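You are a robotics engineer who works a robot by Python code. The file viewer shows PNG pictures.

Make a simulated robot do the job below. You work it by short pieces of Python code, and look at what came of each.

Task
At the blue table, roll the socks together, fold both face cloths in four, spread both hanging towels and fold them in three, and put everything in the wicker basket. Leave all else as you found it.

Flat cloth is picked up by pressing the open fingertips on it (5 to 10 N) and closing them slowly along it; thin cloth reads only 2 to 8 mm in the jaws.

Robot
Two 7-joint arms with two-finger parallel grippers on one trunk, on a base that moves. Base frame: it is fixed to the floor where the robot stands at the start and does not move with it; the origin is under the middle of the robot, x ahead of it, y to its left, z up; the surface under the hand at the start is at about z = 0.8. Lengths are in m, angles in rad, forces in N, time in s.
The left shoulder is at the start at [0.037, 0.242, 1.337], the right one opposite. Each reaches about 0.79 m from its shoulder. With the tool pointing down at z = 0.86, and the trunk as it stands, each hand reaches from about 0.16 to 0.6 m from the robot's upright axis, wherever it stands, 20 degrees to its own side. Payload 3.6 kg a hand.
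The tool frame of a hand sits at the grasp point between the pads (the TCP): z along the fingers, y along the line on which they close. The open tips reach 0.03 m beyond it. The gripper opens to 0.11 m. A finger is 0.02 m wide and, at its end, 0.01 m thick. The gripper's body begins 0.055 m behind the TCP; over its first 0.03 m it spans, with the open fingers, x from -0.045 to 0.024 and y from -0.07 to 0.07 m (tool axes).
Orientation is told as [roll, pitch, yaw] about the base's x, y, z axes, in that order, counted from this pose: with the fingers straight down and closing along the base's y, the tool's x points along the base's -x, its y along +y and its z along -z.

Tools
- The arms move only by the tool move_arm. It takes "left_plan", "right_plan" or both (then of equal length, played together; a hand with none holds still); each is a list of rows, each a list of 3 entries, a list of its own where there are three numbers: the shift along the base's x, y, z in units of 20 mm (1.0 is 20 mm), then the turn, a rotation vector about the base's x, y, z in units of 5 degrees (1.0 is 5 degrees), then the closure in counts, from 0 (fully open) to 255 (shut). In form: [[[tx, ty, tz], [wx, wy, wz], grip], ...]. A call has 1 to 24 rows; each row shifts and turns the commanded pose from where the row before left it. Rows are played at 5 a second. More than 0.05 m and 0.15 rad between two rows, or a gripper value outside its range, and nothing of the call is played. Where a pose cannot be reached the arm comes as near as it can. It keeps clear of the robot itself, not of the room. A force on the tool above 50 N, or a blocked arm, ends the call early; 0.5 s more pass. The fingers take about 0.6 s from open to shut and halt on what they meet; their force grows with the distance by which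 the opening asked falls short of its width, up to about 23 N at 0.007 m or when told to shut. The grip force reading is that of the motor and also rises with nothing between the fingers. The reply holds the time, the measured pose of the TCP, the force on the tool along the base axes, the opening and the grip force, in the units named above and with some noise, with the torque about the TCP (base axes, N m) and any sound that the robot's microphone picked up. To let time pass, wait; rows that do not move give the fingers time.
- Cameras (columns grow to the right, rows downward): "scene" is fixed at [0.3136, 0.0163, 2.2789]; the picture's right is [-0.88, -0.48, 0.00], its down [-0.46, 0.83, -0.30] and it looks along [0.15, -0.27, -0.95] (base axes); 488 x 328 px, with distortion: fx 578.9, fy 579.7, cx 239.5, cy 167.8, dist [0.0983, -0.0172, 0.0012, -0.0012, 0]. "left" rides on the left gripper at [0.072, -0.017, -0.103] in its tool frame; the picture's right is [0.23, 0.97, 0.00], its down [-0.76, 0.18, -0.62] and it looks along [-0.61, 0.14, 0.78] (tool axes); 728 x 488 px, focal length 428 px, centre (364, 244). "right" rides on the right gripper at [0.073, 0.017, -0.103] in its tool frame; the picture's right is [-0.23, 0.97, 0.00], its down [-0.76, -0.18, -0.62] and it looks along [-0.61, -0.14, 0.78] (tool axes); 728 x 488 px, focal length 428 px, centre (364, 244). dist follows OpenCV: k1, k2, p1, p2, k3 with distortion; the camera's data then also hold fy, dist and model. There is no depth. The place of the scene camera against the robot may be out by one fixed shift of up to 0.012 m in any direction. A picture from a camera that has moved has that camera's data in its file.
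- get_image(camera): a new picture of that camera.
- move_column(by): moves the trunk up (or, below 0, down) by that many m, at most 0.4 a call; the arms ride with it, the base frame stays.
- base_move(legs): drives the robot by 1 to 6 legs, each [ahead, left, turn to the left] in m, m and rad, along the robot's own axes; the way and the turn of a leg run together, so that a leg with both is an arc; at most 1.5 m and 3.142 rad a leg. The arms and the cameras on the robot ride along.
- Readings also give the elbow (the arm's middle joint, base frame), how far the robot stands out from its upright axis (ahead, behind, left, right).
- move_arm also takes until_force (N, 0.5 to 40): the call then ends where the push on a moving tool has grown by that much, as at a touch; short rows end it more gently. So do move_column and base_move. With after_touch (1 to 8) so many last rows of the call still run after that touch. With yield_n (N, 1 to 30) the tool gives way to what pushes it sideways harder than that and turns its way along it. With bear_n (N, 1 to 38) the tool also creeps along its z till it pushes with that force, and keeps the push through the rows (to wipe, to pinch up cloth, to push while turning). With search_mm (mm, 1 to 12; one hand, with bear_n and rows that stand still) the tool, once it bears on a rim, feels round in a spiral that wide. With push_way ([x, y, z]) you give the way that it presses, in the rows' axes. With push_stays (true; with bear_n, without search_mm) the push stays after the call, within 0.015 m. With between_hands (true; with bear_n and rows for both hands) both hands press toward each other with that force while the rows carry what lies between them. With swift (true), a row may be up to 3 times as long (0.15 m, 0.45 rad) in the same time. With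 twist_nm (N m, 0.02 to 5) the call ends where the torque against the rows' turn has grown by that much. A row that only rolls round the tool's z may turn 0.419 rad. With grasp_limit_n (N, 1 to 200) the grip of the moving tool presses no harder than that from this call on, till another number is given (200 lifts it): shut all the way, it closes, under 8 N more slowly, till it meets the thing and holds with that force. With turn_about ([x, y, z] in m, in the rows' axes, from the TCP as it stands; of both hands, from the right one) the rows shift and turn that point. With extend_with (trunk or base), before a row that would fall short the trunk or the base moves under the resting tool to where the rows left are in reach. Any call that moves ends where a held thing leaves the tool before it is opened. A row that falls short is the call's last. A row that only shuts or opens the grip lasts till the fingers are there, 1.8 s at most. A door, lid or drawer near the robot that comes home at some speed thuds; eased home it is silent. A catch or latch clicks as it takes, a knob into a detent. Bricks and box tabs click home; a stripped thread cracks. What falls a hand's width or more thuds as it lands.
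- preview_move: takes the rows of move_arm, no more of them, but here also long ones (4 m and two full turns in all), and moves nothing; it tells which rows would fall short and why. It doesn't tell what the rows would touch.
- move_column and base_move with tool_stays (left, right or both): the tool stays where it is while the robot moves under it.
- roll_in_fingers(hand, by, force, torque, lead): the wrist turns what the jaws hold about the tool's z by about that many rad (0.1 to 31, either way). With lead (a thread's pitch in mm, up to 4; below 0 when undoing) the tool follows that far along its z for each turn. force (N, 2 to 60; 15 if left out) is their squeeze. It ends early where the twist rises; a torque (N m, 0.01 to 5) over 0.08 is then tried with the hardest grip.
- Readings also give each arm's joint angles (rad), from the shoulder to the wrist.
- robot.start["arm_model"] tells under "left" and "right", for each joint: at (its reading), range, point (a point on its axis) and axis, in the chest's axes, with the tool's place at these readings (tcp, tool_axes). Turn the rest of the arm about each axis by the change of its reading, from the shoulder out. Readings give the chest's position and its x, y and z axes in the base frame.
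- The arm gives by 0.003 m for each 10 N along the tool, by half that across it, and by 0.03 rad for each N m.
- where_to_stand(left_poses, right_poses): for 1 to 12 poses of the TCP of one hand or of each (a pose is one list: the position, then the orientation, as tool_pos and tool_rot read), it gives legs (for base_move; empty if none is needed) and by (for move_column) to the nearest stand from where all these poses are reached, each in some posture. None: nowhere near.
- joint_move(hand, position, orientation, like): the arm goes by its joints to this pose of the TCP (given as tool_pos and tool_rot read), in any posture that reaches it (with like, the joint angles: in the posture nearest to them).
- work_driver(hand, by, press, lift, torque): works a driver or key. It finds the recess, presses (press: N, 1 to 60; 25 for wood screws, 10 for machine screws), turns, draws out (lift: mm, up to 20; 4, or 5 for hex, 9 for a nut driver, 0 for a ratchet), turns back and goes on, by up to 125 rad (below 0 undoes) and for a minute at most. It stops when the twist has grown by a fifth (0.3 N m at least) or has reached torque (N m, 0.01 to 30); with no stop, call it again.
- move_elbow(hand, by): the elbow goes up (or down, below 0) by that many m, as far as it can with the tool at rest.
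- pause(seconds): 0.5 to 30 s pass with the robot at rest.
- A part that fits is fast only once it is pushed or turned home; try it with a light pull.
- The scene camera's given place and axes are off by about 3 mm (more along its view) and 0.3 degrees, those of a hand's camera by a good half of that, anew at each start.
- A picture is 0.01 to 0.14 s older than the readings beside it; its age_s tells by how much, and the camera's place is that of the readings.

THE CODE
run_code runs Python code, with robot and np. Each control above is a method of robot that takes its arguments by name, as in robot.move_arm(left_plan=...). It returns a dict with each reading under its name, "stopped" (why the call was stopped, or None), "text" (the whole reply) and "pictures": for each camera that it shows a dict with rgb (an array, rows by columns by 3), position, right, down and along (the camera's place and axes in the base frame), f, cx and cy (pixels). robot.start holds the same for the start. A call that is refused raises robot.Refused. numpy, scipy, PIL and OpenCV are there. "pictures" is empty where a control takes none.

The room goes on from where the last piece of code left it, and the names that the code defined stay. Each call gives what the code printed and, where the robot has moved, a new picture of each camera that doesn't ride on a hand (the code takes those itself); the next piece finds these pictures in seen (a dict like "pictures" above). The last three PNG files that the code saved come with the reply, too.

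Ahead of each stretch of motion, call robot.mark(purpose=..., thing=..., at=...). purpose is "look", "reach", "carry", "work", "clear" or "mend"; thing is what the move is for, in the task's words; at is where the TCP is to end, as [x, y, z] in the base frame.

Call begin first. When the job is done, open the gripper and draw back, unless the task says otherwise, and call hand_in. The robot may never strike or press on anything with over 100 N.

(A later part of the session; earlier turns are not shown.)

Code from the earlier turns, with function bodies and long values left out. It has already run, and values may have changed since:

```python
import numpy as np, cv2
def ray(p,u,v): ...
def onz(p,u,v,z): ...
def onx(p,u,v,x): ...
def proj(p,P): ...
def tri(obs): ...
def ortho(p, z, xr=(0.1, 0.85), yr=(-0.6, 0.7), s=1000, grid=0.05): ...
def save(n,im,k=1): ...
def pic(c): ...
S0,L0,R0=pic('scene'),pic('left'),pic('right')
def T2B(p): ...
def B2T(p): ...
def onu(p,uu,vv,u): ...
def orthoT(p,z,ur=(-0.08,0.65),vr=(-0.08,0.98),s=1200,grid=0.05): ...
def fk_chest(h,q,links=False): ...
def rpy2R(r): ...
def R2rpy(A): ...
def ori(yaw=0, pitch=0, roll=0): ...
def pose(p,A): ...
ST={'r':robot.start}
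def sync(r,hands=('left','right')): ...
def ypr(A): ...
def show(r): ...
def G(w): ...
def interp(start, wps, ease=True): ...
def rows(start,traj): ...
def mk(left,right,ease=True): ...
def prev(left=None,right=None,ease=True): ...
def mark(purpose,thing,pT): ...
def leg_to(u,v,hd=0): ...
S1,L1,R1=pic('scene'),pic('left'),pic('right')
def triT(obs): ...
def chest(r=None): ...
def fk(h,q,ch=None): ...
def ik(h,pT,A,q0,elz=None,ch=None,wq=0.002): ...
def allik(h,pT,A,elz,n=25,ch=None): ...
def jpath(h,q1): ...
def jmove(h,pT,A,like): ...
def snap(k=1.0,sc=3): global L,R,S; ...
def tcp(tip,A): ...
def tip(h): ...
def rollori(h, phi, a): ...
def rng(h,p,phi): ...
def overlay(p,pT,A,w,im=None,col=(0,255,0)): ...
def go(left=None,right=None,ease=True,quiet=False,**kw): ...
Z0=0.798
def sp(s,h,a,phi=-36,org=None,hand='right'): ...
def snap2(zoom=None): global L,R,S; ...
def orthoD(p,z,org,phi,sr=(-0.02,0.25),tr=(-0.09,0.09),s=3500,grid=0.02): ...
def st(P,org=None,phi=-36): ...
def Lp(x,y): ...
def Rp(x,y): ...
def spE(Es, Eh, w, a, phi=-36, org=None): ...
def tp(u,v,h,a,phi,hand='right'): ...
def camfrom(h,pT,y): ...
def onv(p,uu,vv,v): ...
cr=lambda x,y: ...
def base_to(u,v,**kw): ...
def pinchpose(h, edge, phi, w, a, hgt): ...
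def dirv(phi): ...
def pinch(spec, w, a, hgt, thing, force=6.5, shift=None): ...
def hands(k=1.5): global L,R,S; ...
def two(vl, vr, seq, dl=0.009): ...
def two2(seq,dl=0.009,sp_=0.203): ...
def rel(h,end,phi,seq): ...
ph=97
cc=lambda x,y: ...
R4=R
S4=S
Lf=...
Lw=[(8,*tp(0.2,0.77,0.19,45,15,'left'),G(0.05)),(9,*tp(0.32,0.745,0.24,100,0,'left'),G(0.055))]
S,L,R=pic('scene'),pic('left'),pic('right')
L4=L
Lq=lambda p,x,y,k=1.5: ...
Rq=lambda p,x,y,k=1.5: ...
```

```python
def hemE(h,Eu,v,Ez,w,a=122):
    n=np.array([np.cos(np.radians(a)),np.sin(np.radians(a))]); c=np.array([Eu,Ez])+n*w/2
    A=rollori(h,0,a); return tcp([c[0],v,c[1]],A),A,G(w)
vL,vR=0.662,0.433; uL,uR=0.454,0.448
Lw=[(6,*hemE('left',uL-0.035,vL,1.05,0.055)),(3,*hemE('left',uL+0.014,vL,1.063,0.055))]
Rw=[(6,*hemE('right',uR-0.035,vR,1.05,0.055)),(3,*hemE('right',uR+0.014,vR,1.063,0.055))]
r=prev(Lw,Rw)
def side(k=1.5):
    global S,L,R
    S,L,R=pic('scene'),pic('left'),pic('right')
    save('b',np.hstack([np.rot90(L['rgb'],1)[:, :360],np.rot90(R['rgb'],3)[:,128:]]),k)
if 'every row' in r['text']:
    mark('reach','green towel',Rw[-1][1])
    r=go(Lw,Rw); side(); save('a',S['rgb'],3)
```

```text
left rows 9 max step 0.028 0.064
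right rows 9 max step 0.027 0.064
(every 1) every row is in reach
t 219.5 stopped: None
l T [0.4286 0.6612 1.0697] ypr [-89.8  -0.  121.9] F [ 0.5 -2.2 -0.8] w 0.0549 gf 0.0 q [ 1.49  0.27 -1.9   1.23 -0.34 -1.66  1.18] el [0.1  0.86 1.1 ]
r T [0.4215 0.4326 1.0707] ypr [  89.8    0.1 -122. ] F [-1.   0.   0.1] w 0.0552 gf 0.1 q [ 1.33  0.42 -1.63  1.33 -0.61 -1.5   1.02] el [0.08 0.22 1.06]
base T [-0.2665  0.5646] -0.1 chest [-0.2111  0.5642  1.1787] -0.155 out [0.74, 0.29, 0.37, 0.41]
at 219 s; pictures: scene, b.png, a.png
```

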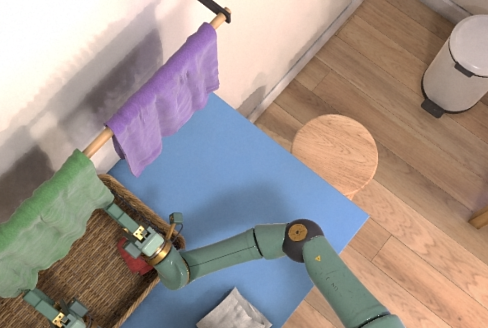

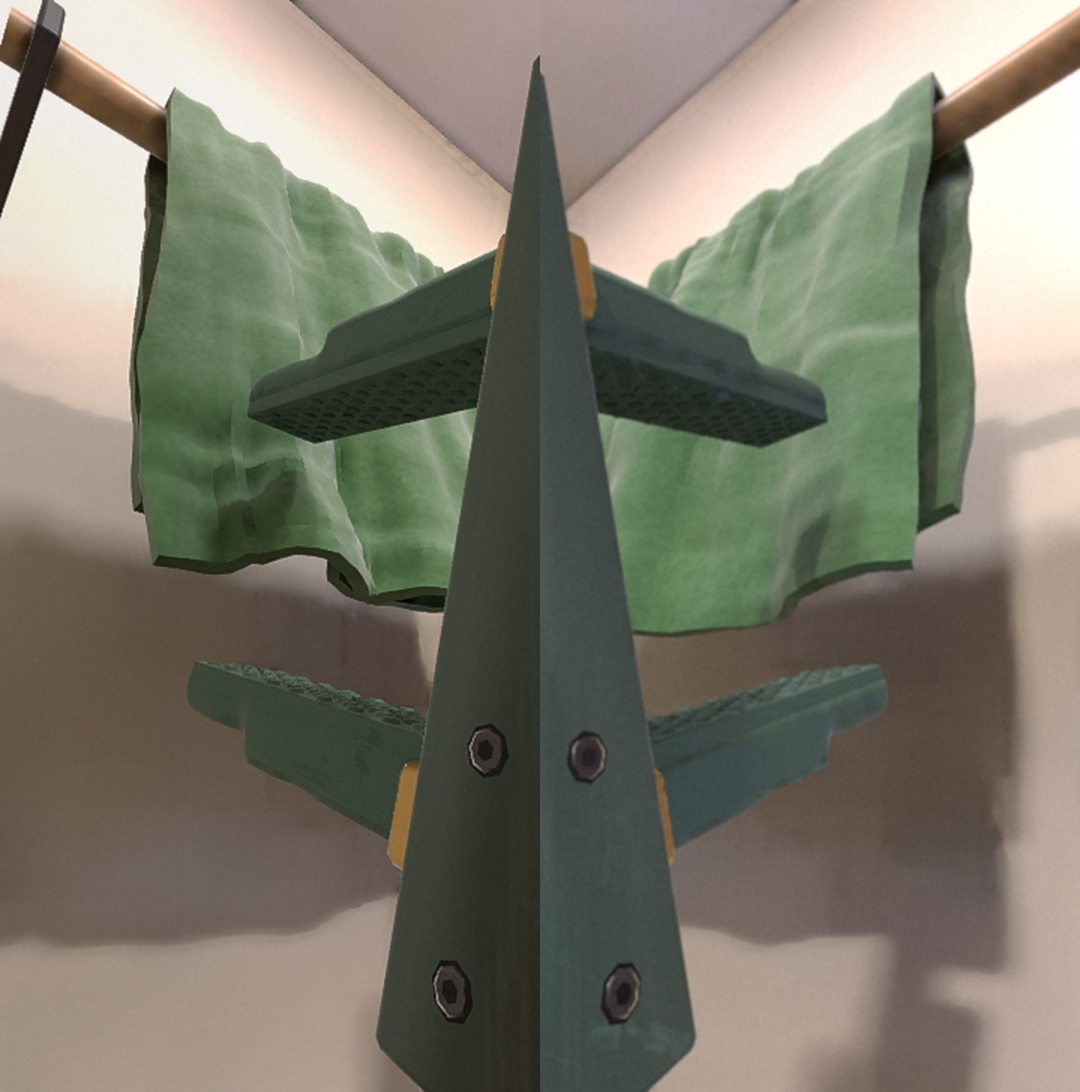

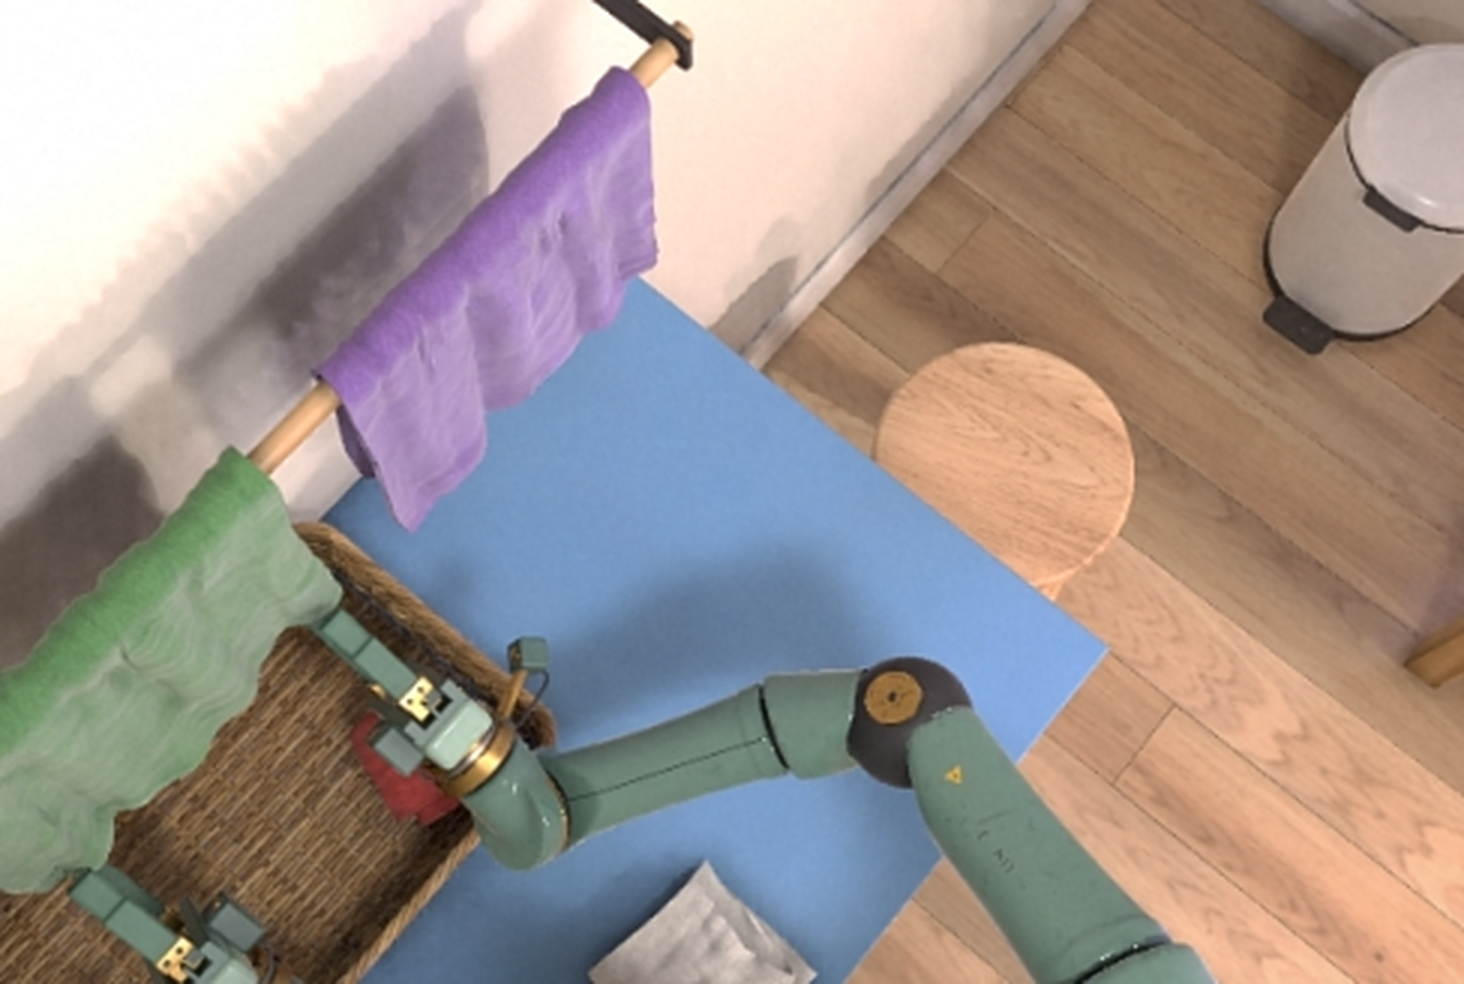

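```python
print('left corner',triT([Lq(L,156,560),Lq(L4,226,544)]),'back',triT([Lq(L,134,510),Lq(L4,220,493)]))
print('right corner',triT([Rq(R,913-348,567),Rq(R4,526,540)]),'back',triT([Rq(R,960-348,510),Rq(R4,541,491)]))
for px in ((200,570),(230,570),(260,558),(300,553)): print(onz(*Lq(L,*px),1.075).round(4) is None or B2T(onz(*Lq(L,*px),1.075)))
def onzT(o,z): return B2T(onz(*o,z))
hem=[(343,598),(325,613),(305,623),(285,626),(270,640)]
print([onzT((S4,x/3,y/3),1.075) for x,y in hem]); print([onzT((S4,x/7,180+y/7),1.075) for x,y in ((100,822),(150,792),(200,785),(250,745))])
```

```text
left corner (array([0.4555, 0.6867, 1.0752]), array([0.0002, 0.0002])) back (array([0.4834, 0.6802, 1.1093]), array([0.0001, 0.0001]))
right corner (array([0.4501, 0.4104, 1.0765]), array([0.0005, 0.0005])) back (array([0.4712, 0.4082, 1.1053]), array([0.0003, 0.0003]))
[0.4552 0.677  1.075 ]
[0.4529 0.6711 1.075 ]
[0.4462 0.6677 1.075 ]
[0.4412 0.6608 1.075 ]
[array([0.4452, 0.4103, 1.075 ]), array([0.4473, 0.4263, 1.075 ]), array([0.453 , 0.4404, 1.075 ]), array([0.4622, 0.4509, 1.075 ]), array([0.4632, 0.4648, 1.075 ])]
[array([0.4564, 0.6821, 1.075 ]), array([0.4517, 0.6676, 1.075 ]), array([0.4423, 0.6574, 1.075 ]), array([0.4396, 0.6408, 1.075 ])]
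at 219 s; pictures: none, as the robot has not moved
```

```python
Lw=[(3,*hemE('left',0.467,vL,1.087,0.052)),(5,*hemE('left',0.465,vL,1.088,0.004)[:2],255),(3,None,None,255)]
Rw=[(3,*hemE('right',0.471,vR,1.087,0.052)),(5,*hemE('right',0.468,vR,1.088,0.004)[:2],255),(3,None,None,255)]
mark('reach','green towel',Rw[1][1])
r=go(Lw,Rw); side()
```

```text
t 221.7 stopped: None
l T [0.4387 0.6617 1.0733] ypr [-90.1   0.  121.7] F [ 0.7 -2.3 -0.5] w 0.009 gf 15.0 q [ 1.51  0.26 -1.92  1.18 -0.33 -1.63  1.2 ] el [0.11 0.86 1.1 ]
r T [0.4413 0.4329 1.0736] ypr [  89.7    0.1 -122. ] F [-0.9  0.1  0.3] w 0.0087 gf 14.7 q [ 1.36  0.38 -1.64  1.23 -0.62 -1.45  1.06] el [0.09 0.24 1.07]
base T [-0.2665  0.5646] -0.1 chest [-0.211   0.5644  1.1783] -0.156 out [0.74, 0.29, 0.37, 0.4]
at 222 s; pictures: scene, b.png
```

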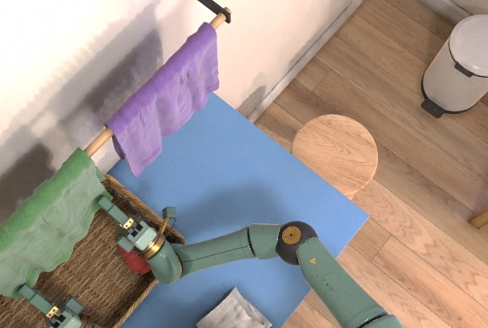

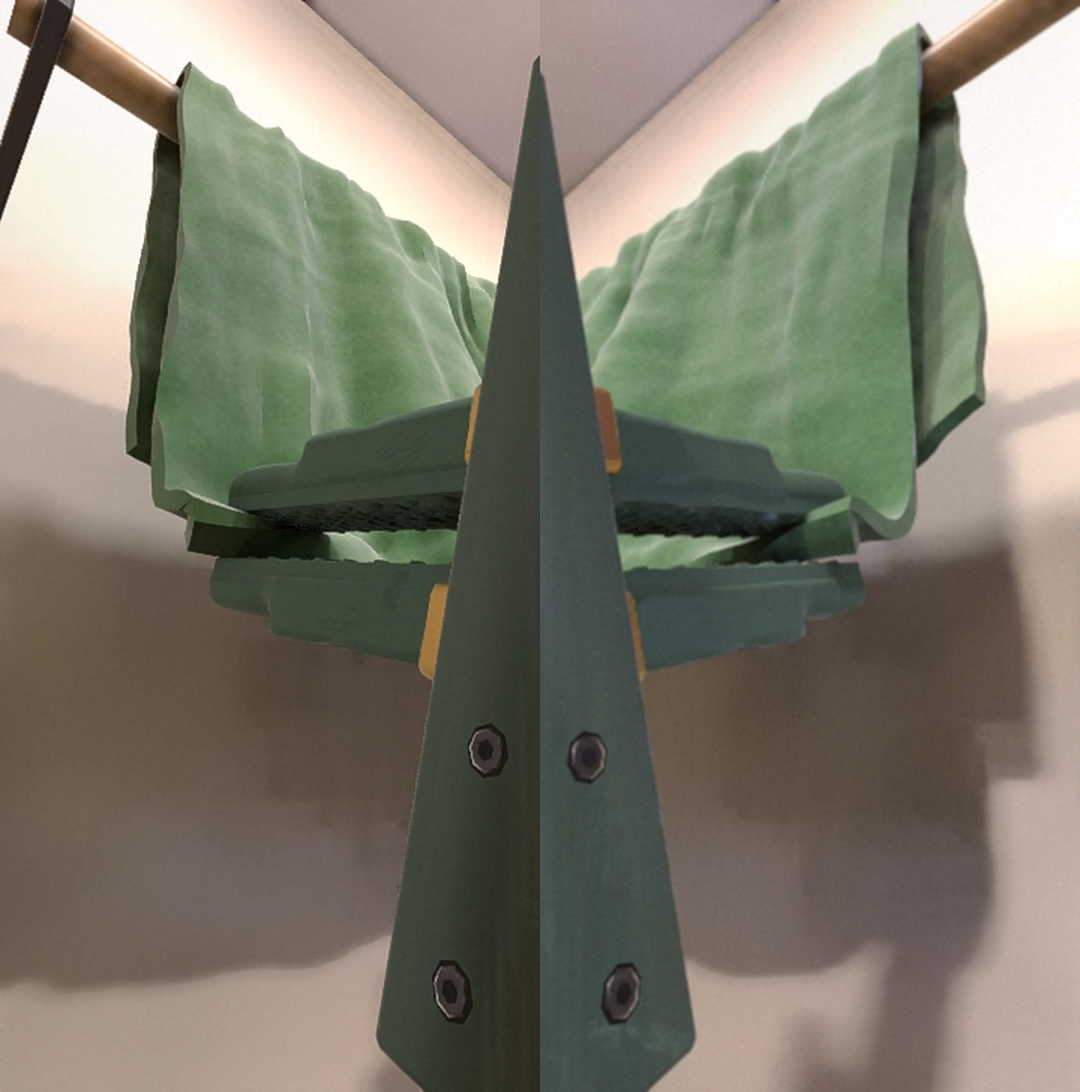

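```python
import inspect
snap(1.0,3); show(ST['r'])
```

```text
t 221.7 stopped: None
l T [0.4387 0.6617 1.0733] ypr [-90.1   0.  121.7] F [ 0.7 -2.3 -0.5] w 0.009 gf 15.0 q [ 1.51  0.26 -1.92  1.18 -0.33 -1.63  1.2 ] el [0.11 0.86 1.1 ]
r T [0.4413 0.4329 1.0736] ypr [  89.7    0.1 -122. ] F [-0.9  0.1  0.3] w 0.0087 gf 14.7 q [ 1.36  0.38 -1.64  1.23 -0.62 -1.45  1.06] el [0.09 0.24 1.07]
base T [-0.2665  0.5646] -0.1 chest [-0.211   0.5644  1.1783] -0.156 out [0.74, 0.29, 0.37, 0.4]
at 222 s; pictures: a.png, b.png, c.png
```

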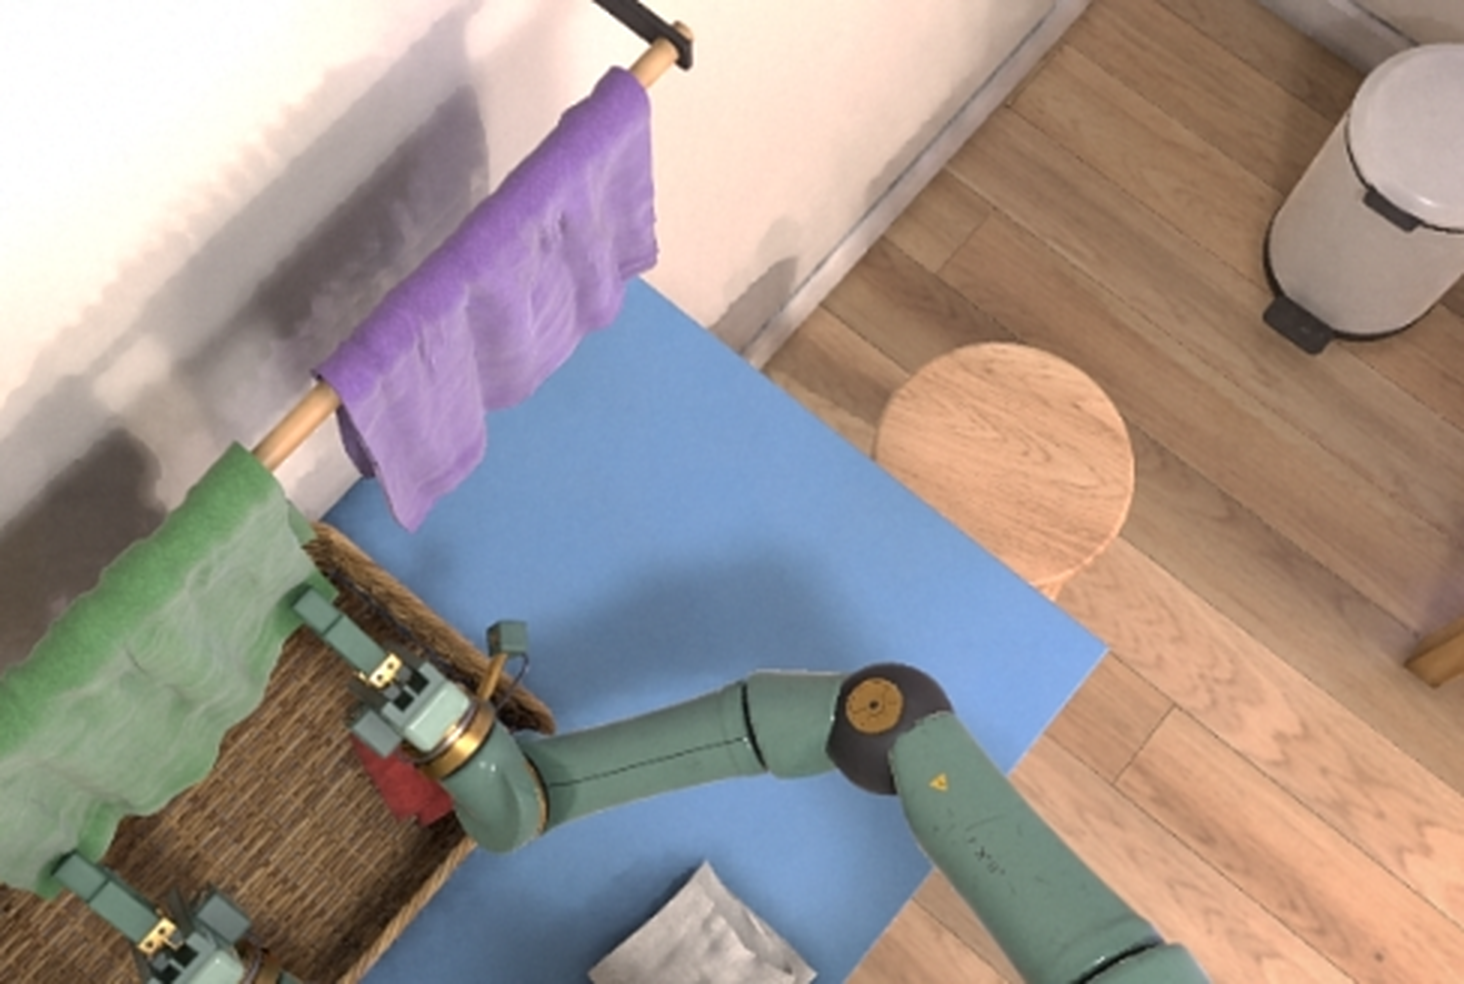

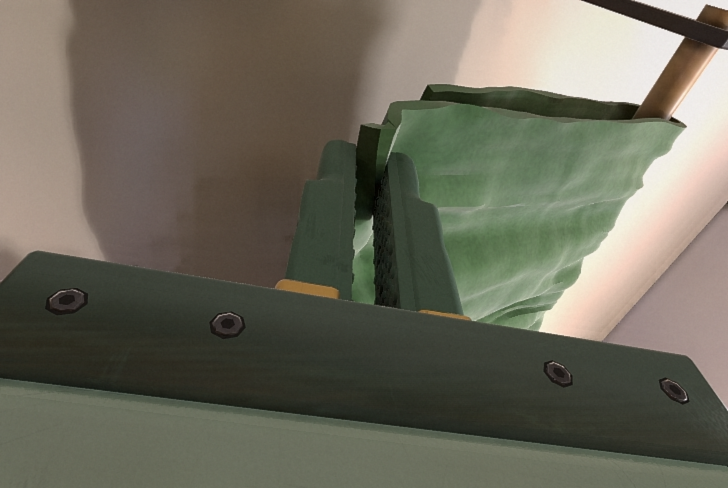

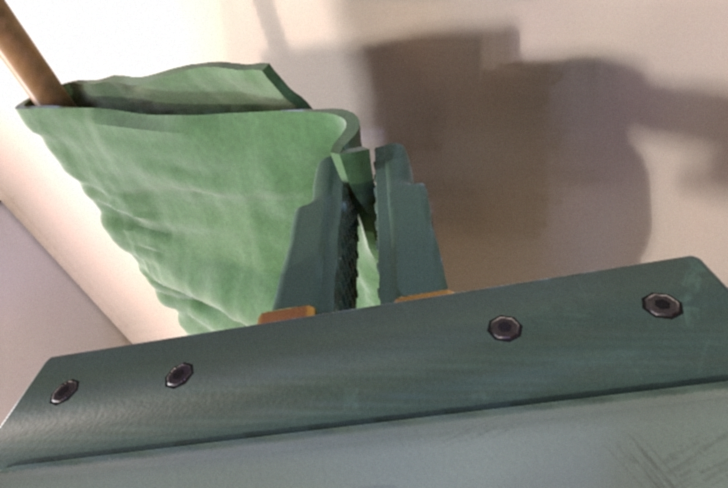

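```python
def tw(seq):
    # seq: (n,u,z,a,vl,vr,grip) fingertip positions of both hands
    return ([(n,*tp(u,vl,z-Z0,a,0,'left'),g) for n,u,z,a,vl,vr,g in seq],[(n,*tp(u,vr,z-Z0,a,0,'right'),g) for n,u,z,a,vl,vr,g in seq])
print(tip('left'),tip('right'))
P=tw([(4,0.385,1.115,120,0.663,0.432,255),(4,0.30,1.19,108,0.665,0.430,255),(4,0.255,1.30,86,0.667,0.428,255),(5,0.235,1.42,58,0.667,0.428,255)])
prev(*P)
```

```text
[0.4639 0.662  1.0897] [0.4669 0.433  1.0897]
left rows 17 max step 0.036 0.098
right rows 17 max step 0.036 0.098
(every 1) every row is in reach
at 222 s; pictures: scene
```

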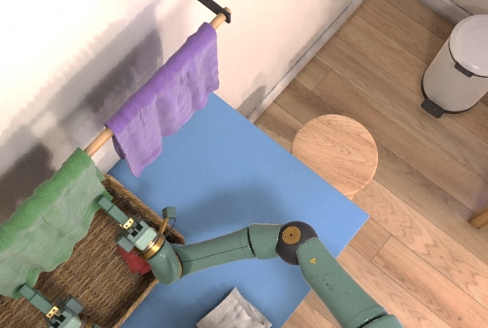

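```python
mark('carry','green towel',P[1][-1][1])
r=go(*P)
snap(1.0,2)
```

```text
t 226.0 stopped: None
l T [0.2099 0.6665 1.436 ] ypr [-89.9   0.1  58. ] F [ 0.3 -1.5 -1.1] w 0.0084 gf 13.8 q [ 2.35  0.37 -1.06  1.62  2.17 -2.48  0.49] el [0.04 0.9  1.36]
r T [0.2087 0.428  1.4362] ypr [ 89.8  -0.3 -58.1] F [-0.9  0.4 -0.3] w 0.0087 gf 15.2 q [ 2.35  0.47 -1.06  1.67  2.2  -2.47  0.44] el [0.04 0.2  1.36]
base T [-0.2665  0.5646] -0.1 chest [-0.2113  0.5646  1.1785] -0.155 out [0.51, 0.29, 0.4, 0.44]
at 226 s; pictures: scene, a.png, b.png, c.png
```

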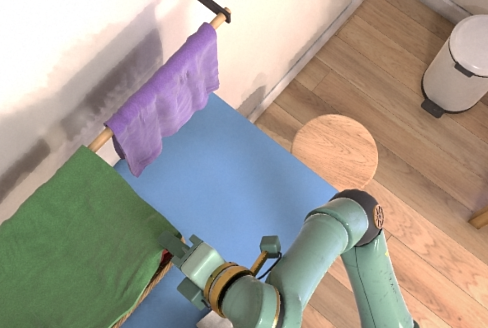

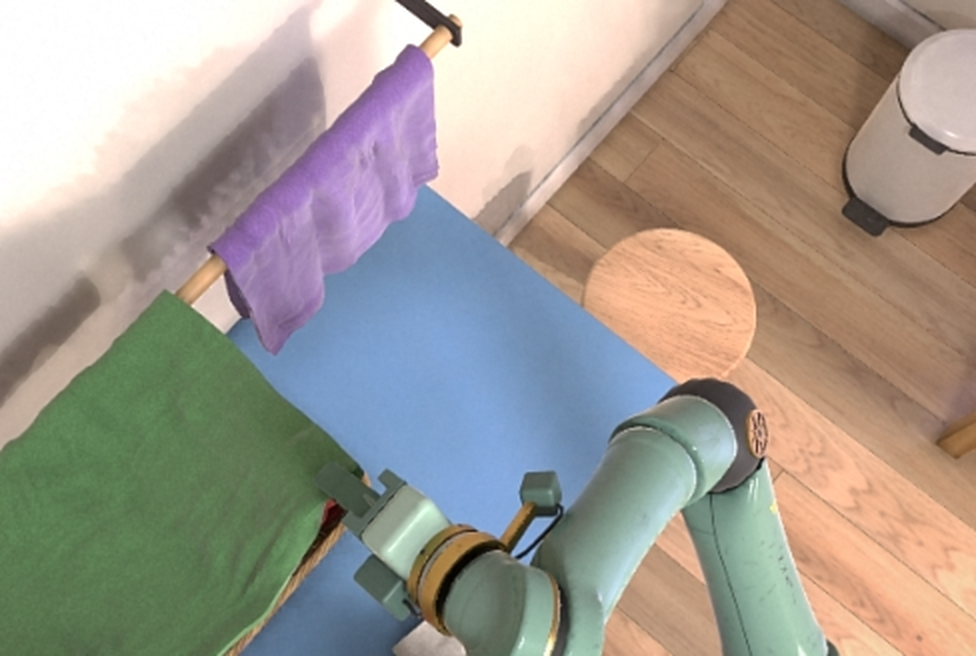

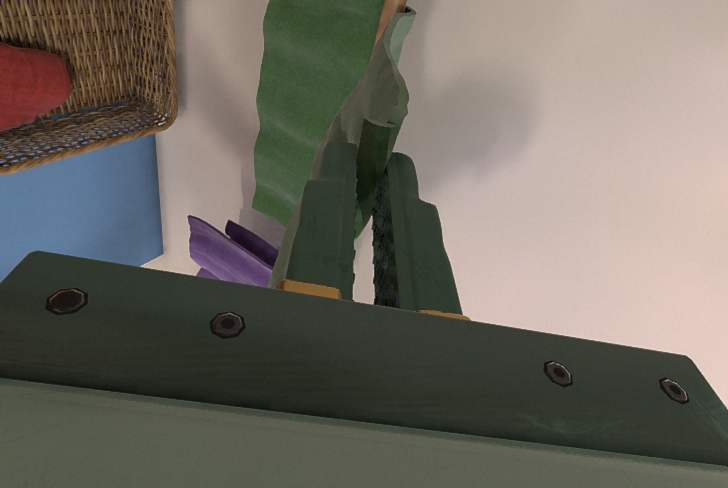

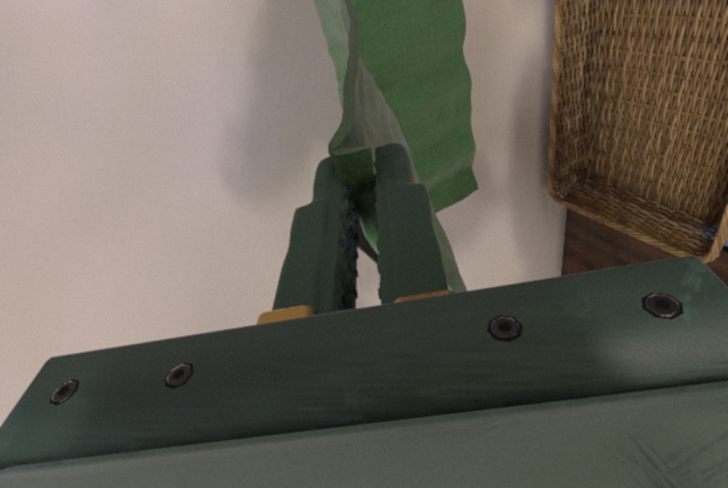

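```python
mark('carry','green towel',[-0.06,0.428,1.436])
r=base_to(-0.535,0.5646)
snap(1.0,2)
```

```text
t 228.6 stopped: None
l T [-0.0643  0.6666  1.4364] ypr [-89.8   0.1  58.1] F [-0.1 -1.6 -1.6] w 0.0084 gf 14.0 q [ 2.35  0.37 -1.06  1.62  2.17 -2.48  0.49] el [-0.23  0.9   1.36]
r T [-0.0647  0.4282  1.437 ] ypr [ 89.9  -0.3 -58.1] F [-0.8  0.1 -0.4] w 0.0087 gf 15.5 q [ 2.35  0.47 -1.06  1.67  2.2  -2.47  0.44] el [-0.24  0.2   1.36]
base T [-0.54    0.5617] 0.7 chest [-0.485   0.5631  1.1787] -0.155 out [0.51, 0.29, 0.4, 0.44]
[]
at 229 s; pictures: scene, a.png, b.png, c.png
```

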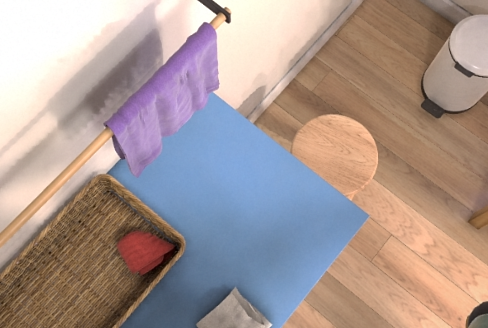

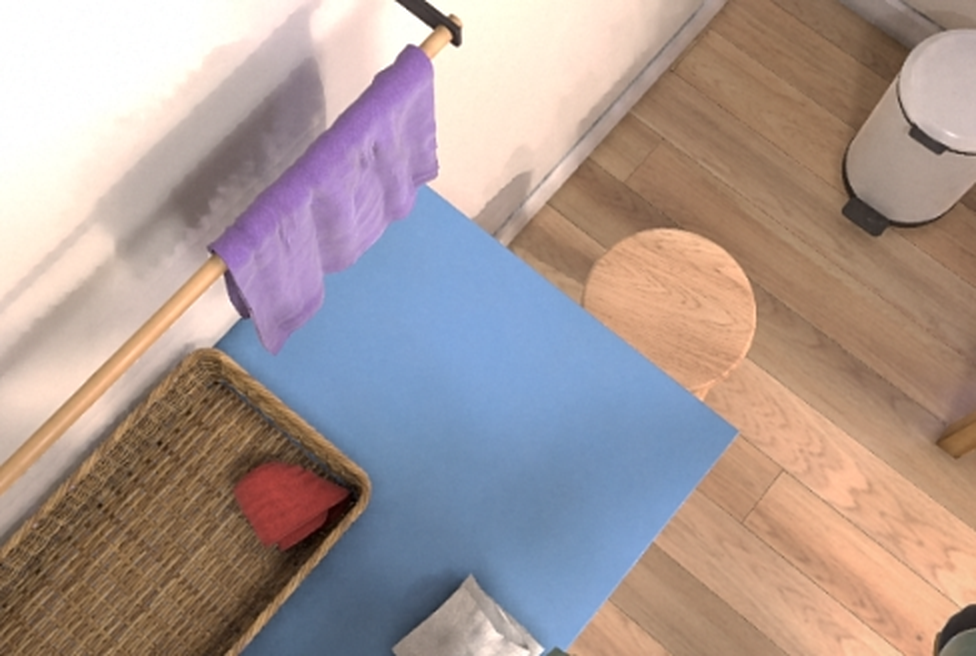

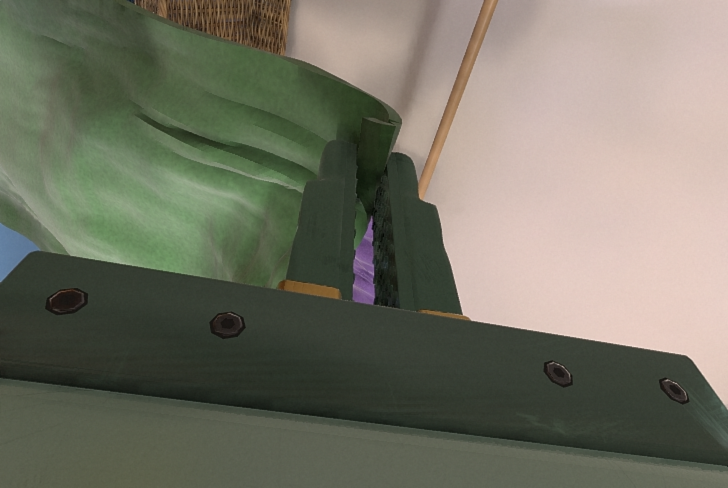

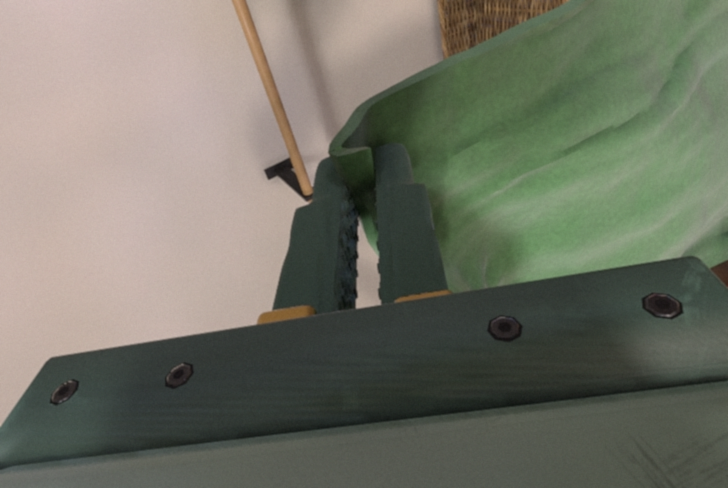

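```python
mark('carry','green towel',[-0.06,0.04,1.436])
r=base_to(-0.54,0.178)
snap(1.0,2)
```

```text
t 232.0 stopped: None
l T [-0.0649  0.2799  1.436 ] ypr [-90.3   0.1  58.1] F [-0.2 -1.6 -1.5] w 0.0084 gf 14.0 q [ 2.35  0.37 -1.06  1.62  2.17 -2.48  0.49] el [-0.23  0.51  1.36]
r T [-0.0674  0.0413  1.4362] ypr [ 89.4  -0.3 -58.1] F [-0.7  0.2 -0.4] w 0.0087 gf 15.8 q [ 2.35  0.47 -1.06  1.67  2.2  -2.47  0.44] el [-0.24 -0.18  1.36]
base T [-0.5423  0.1803] -0.4 chest [-0.4867  0.1807  1.1785] -0.155 out [0.51, 0.29, 0.4, 0.44]
[]
at 232 s; pictures: scene, a.png, b.png, c.png
```

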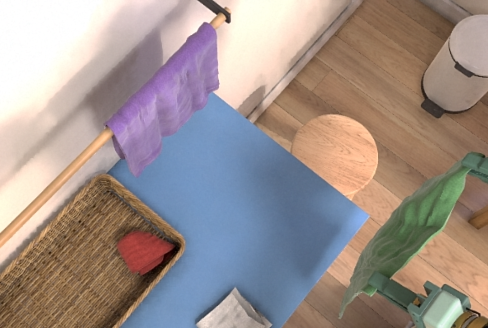

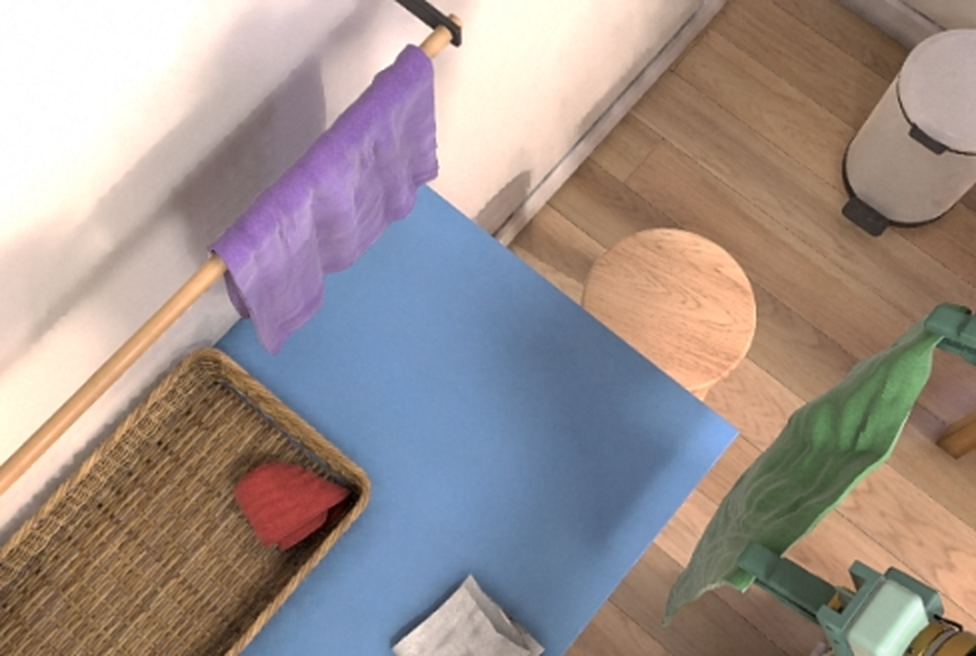

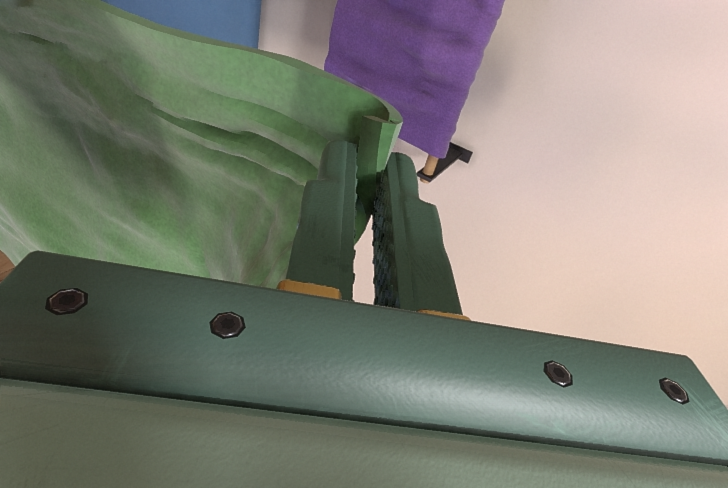

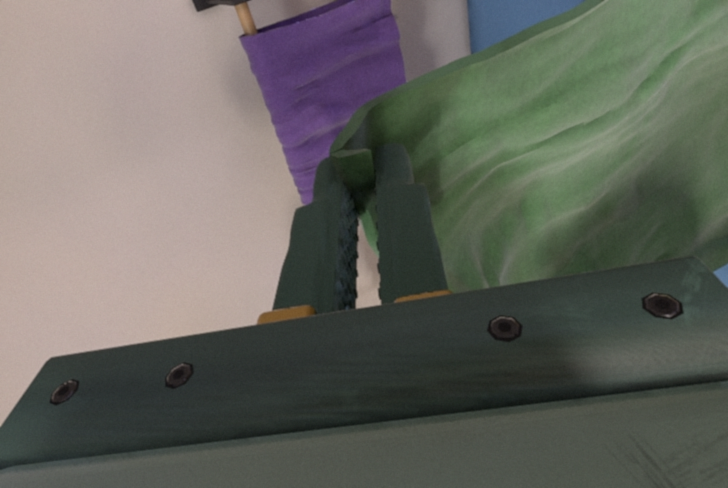

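```python
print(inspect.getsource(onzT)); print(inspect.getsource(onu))
for z in (0.92,0.95,0.98): print(z,onzT(S,(667/2,625/2),z))
print('hem mid',[onzT(S,(862/2,488/2),z) for z in (1.42,1.38,1.35)])
print(tip('left'),tip('right'))
save('a',S['rgb'][130:328,310:488].copy(),6)
```

```text
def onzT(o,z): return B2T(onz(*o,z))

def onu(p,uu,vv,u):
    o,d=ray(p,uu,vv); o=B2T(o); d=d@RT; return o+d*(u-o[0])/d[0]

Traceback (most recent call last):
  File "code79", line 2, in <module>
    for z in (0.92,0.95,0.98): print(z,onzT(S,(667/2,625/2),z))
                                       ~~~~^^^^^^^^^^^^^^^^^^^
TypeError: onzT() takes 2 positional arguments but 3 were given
at 232 s; pictures: none, as the robot has not moved
```

```python
for z in (0.92,0.95,0.98): print(z,onzT((S,667/2,625/2),z))
print('hem mid',[onzT((S,862/2,488/2),z) for z in (1.42,1.38,1.35)])
print(tip('left'),tip('right'))
save('a',S['rgb'][130:328,310:488].copy(),6)
```

```text
0.92 [-0.066   0.2728  0.92  ]
0.95 [-0.0637  0.2773  0.95  ]
0.98 [-0.0613  0.2819  0.98  ]
hem mid [array([-0.0773,  0.177 ,  1.42  ]), array([-0.0828,  0.163 ,  1.38  ]), array([-0.0869,  0.1524,  1.35  ])]
[-0.0394  0.2797  1.4201] [-0.0419  0.0409  1.4203]
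at 232 s; pictures: a.png
```

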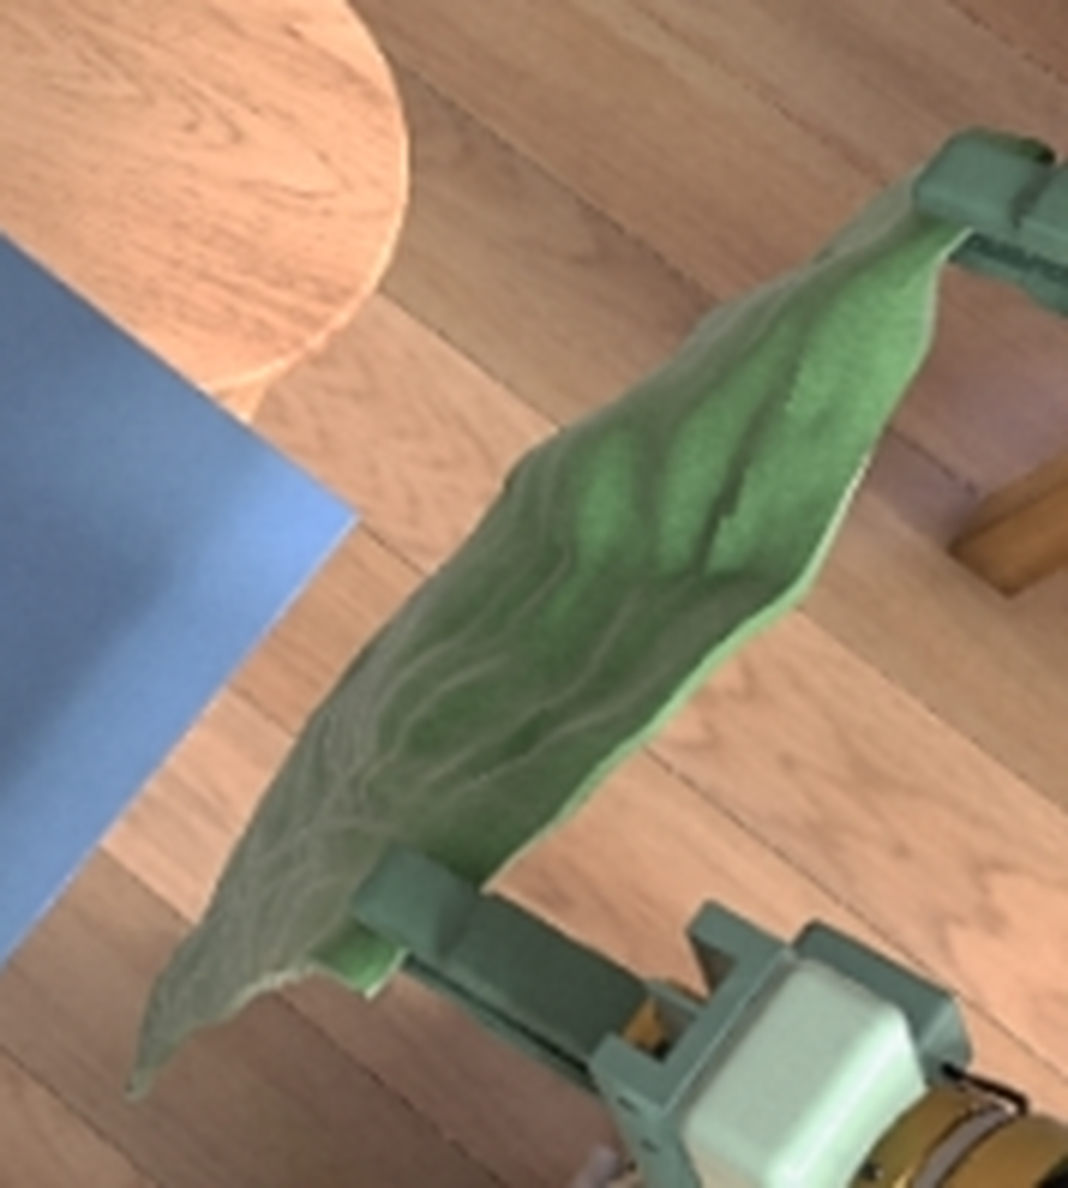

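```python
P=tw([(6,-0.025,1.24,52,0.280,0.034,255),(6,-0.015,1.04,45,0.280,0.029,255),(5,0.05,0.925,40,0.280,0.028,255)])
r=prev(*P)
if 'every row is in reach' in r['text']:
    mark('work','green towel',P[1][-1][1])
    r=go(*P)
    r=robot.move_column(by=-0.06); sync(r); show(r)
    print(tip('left'),tip('right'))
    snap(1.0,2)
```

```text
left rows 17 max step 0.039 0.02
right rows 17 max step 0.039 0.02
(every 1) every row is in reach
t 238.3 stopped: None
l T [0.0304 0.2804 0.948 ] ypr [-90.  -0.  40.] F [-0.3 -1.5 -1. ] w 0.0081 gf 13.1 q [ 1.31  0.5  -1.33  1.85  1.12 -1.79  0.26] el [-0.2   0.55  1.07]
r T [0.0303 0.0291 0.9478] ypr [ 90.2   0.1 -40.1] F [-0.5  0.6  0.3] w 0.0081 gf 14.1 q [ 1.24  0.64 -1.24  1.91  1.11 -1.73  0.13] el [-0.23 -0.23  1.06]
base T [-0.5423  0.1803] -0.4 chest [-0.4864  0.1812  1.1783] -0.156 out [0.6, 0.29, 0.43, 0.48]
t 239.6 stopped: None
l T [0.0304 0.2809 0.8895] ypr [-90.1  -0.   40. ] F [-0.3 -1.4 -0.9] w 0.0081 gf 13.6 q [ 1.21  0.48 -1.14  1.93  1.1  -1.97  0.24] el [-0.2   0.54  0.97]
r T [0.03   0.0287 0.8898] ypr [ 90.2  -0.1 -39.8] F [-0.6  0.3 -0.1] w 0.0081 gf 14.0 q [ 1.17  0.62 -1.08  2.    1.11 -1.88  0.13] el [-0.22 -0.22  0.97]
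base T [-0.5423  0.1803] -0.4 chest [-0.4655  0.181   1.1188] -0.215 out [0.6, 0.29, 0.43, 0.48]
[0.0497 0.2809 0.8665] [0.0492 0.0288 0.8668]
at 240 s; pictures: scene, a.png, b.png, c.png
```

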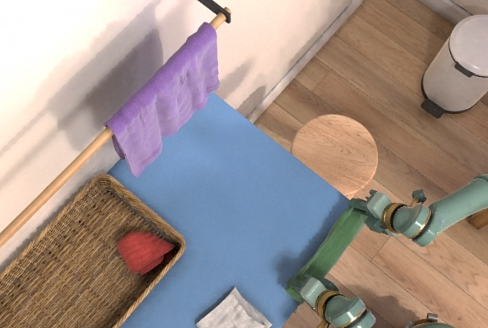

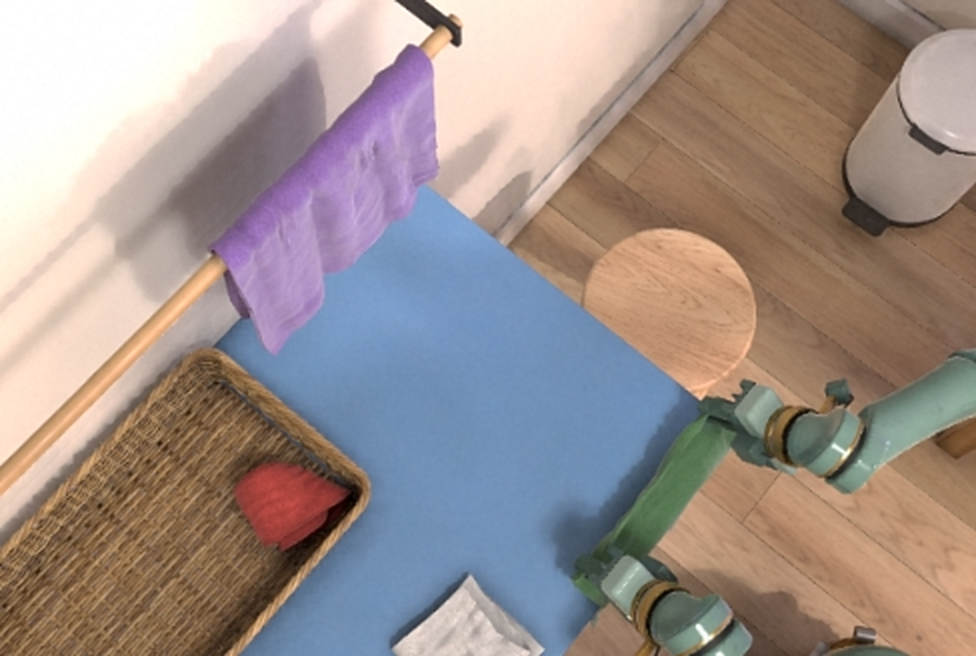

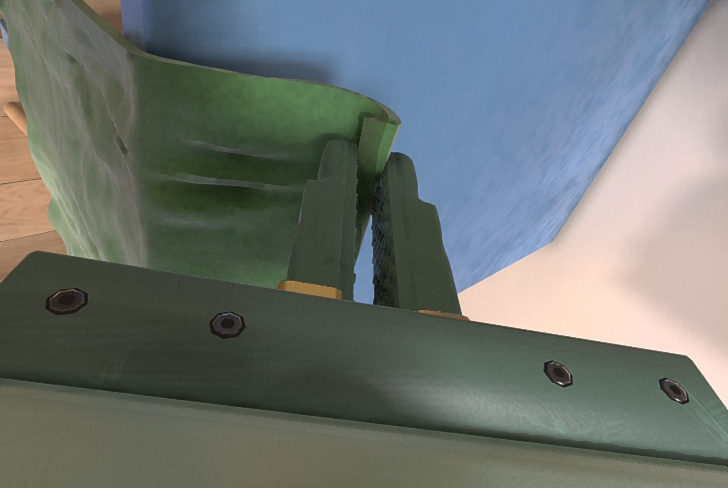

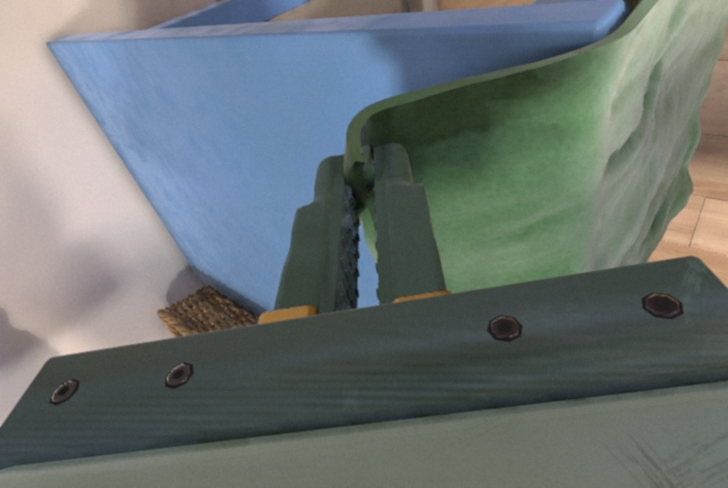

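```python
save('a',S['rgb'][180:328,270:420].copy(),7); save('b',L['rgb'][90:260,290:460].copy(),5); save('c',R['rgb'][90:260,280:450].copy(),5)
```

```text
at 240 s; pictures: a.png, b.png, c.png
```

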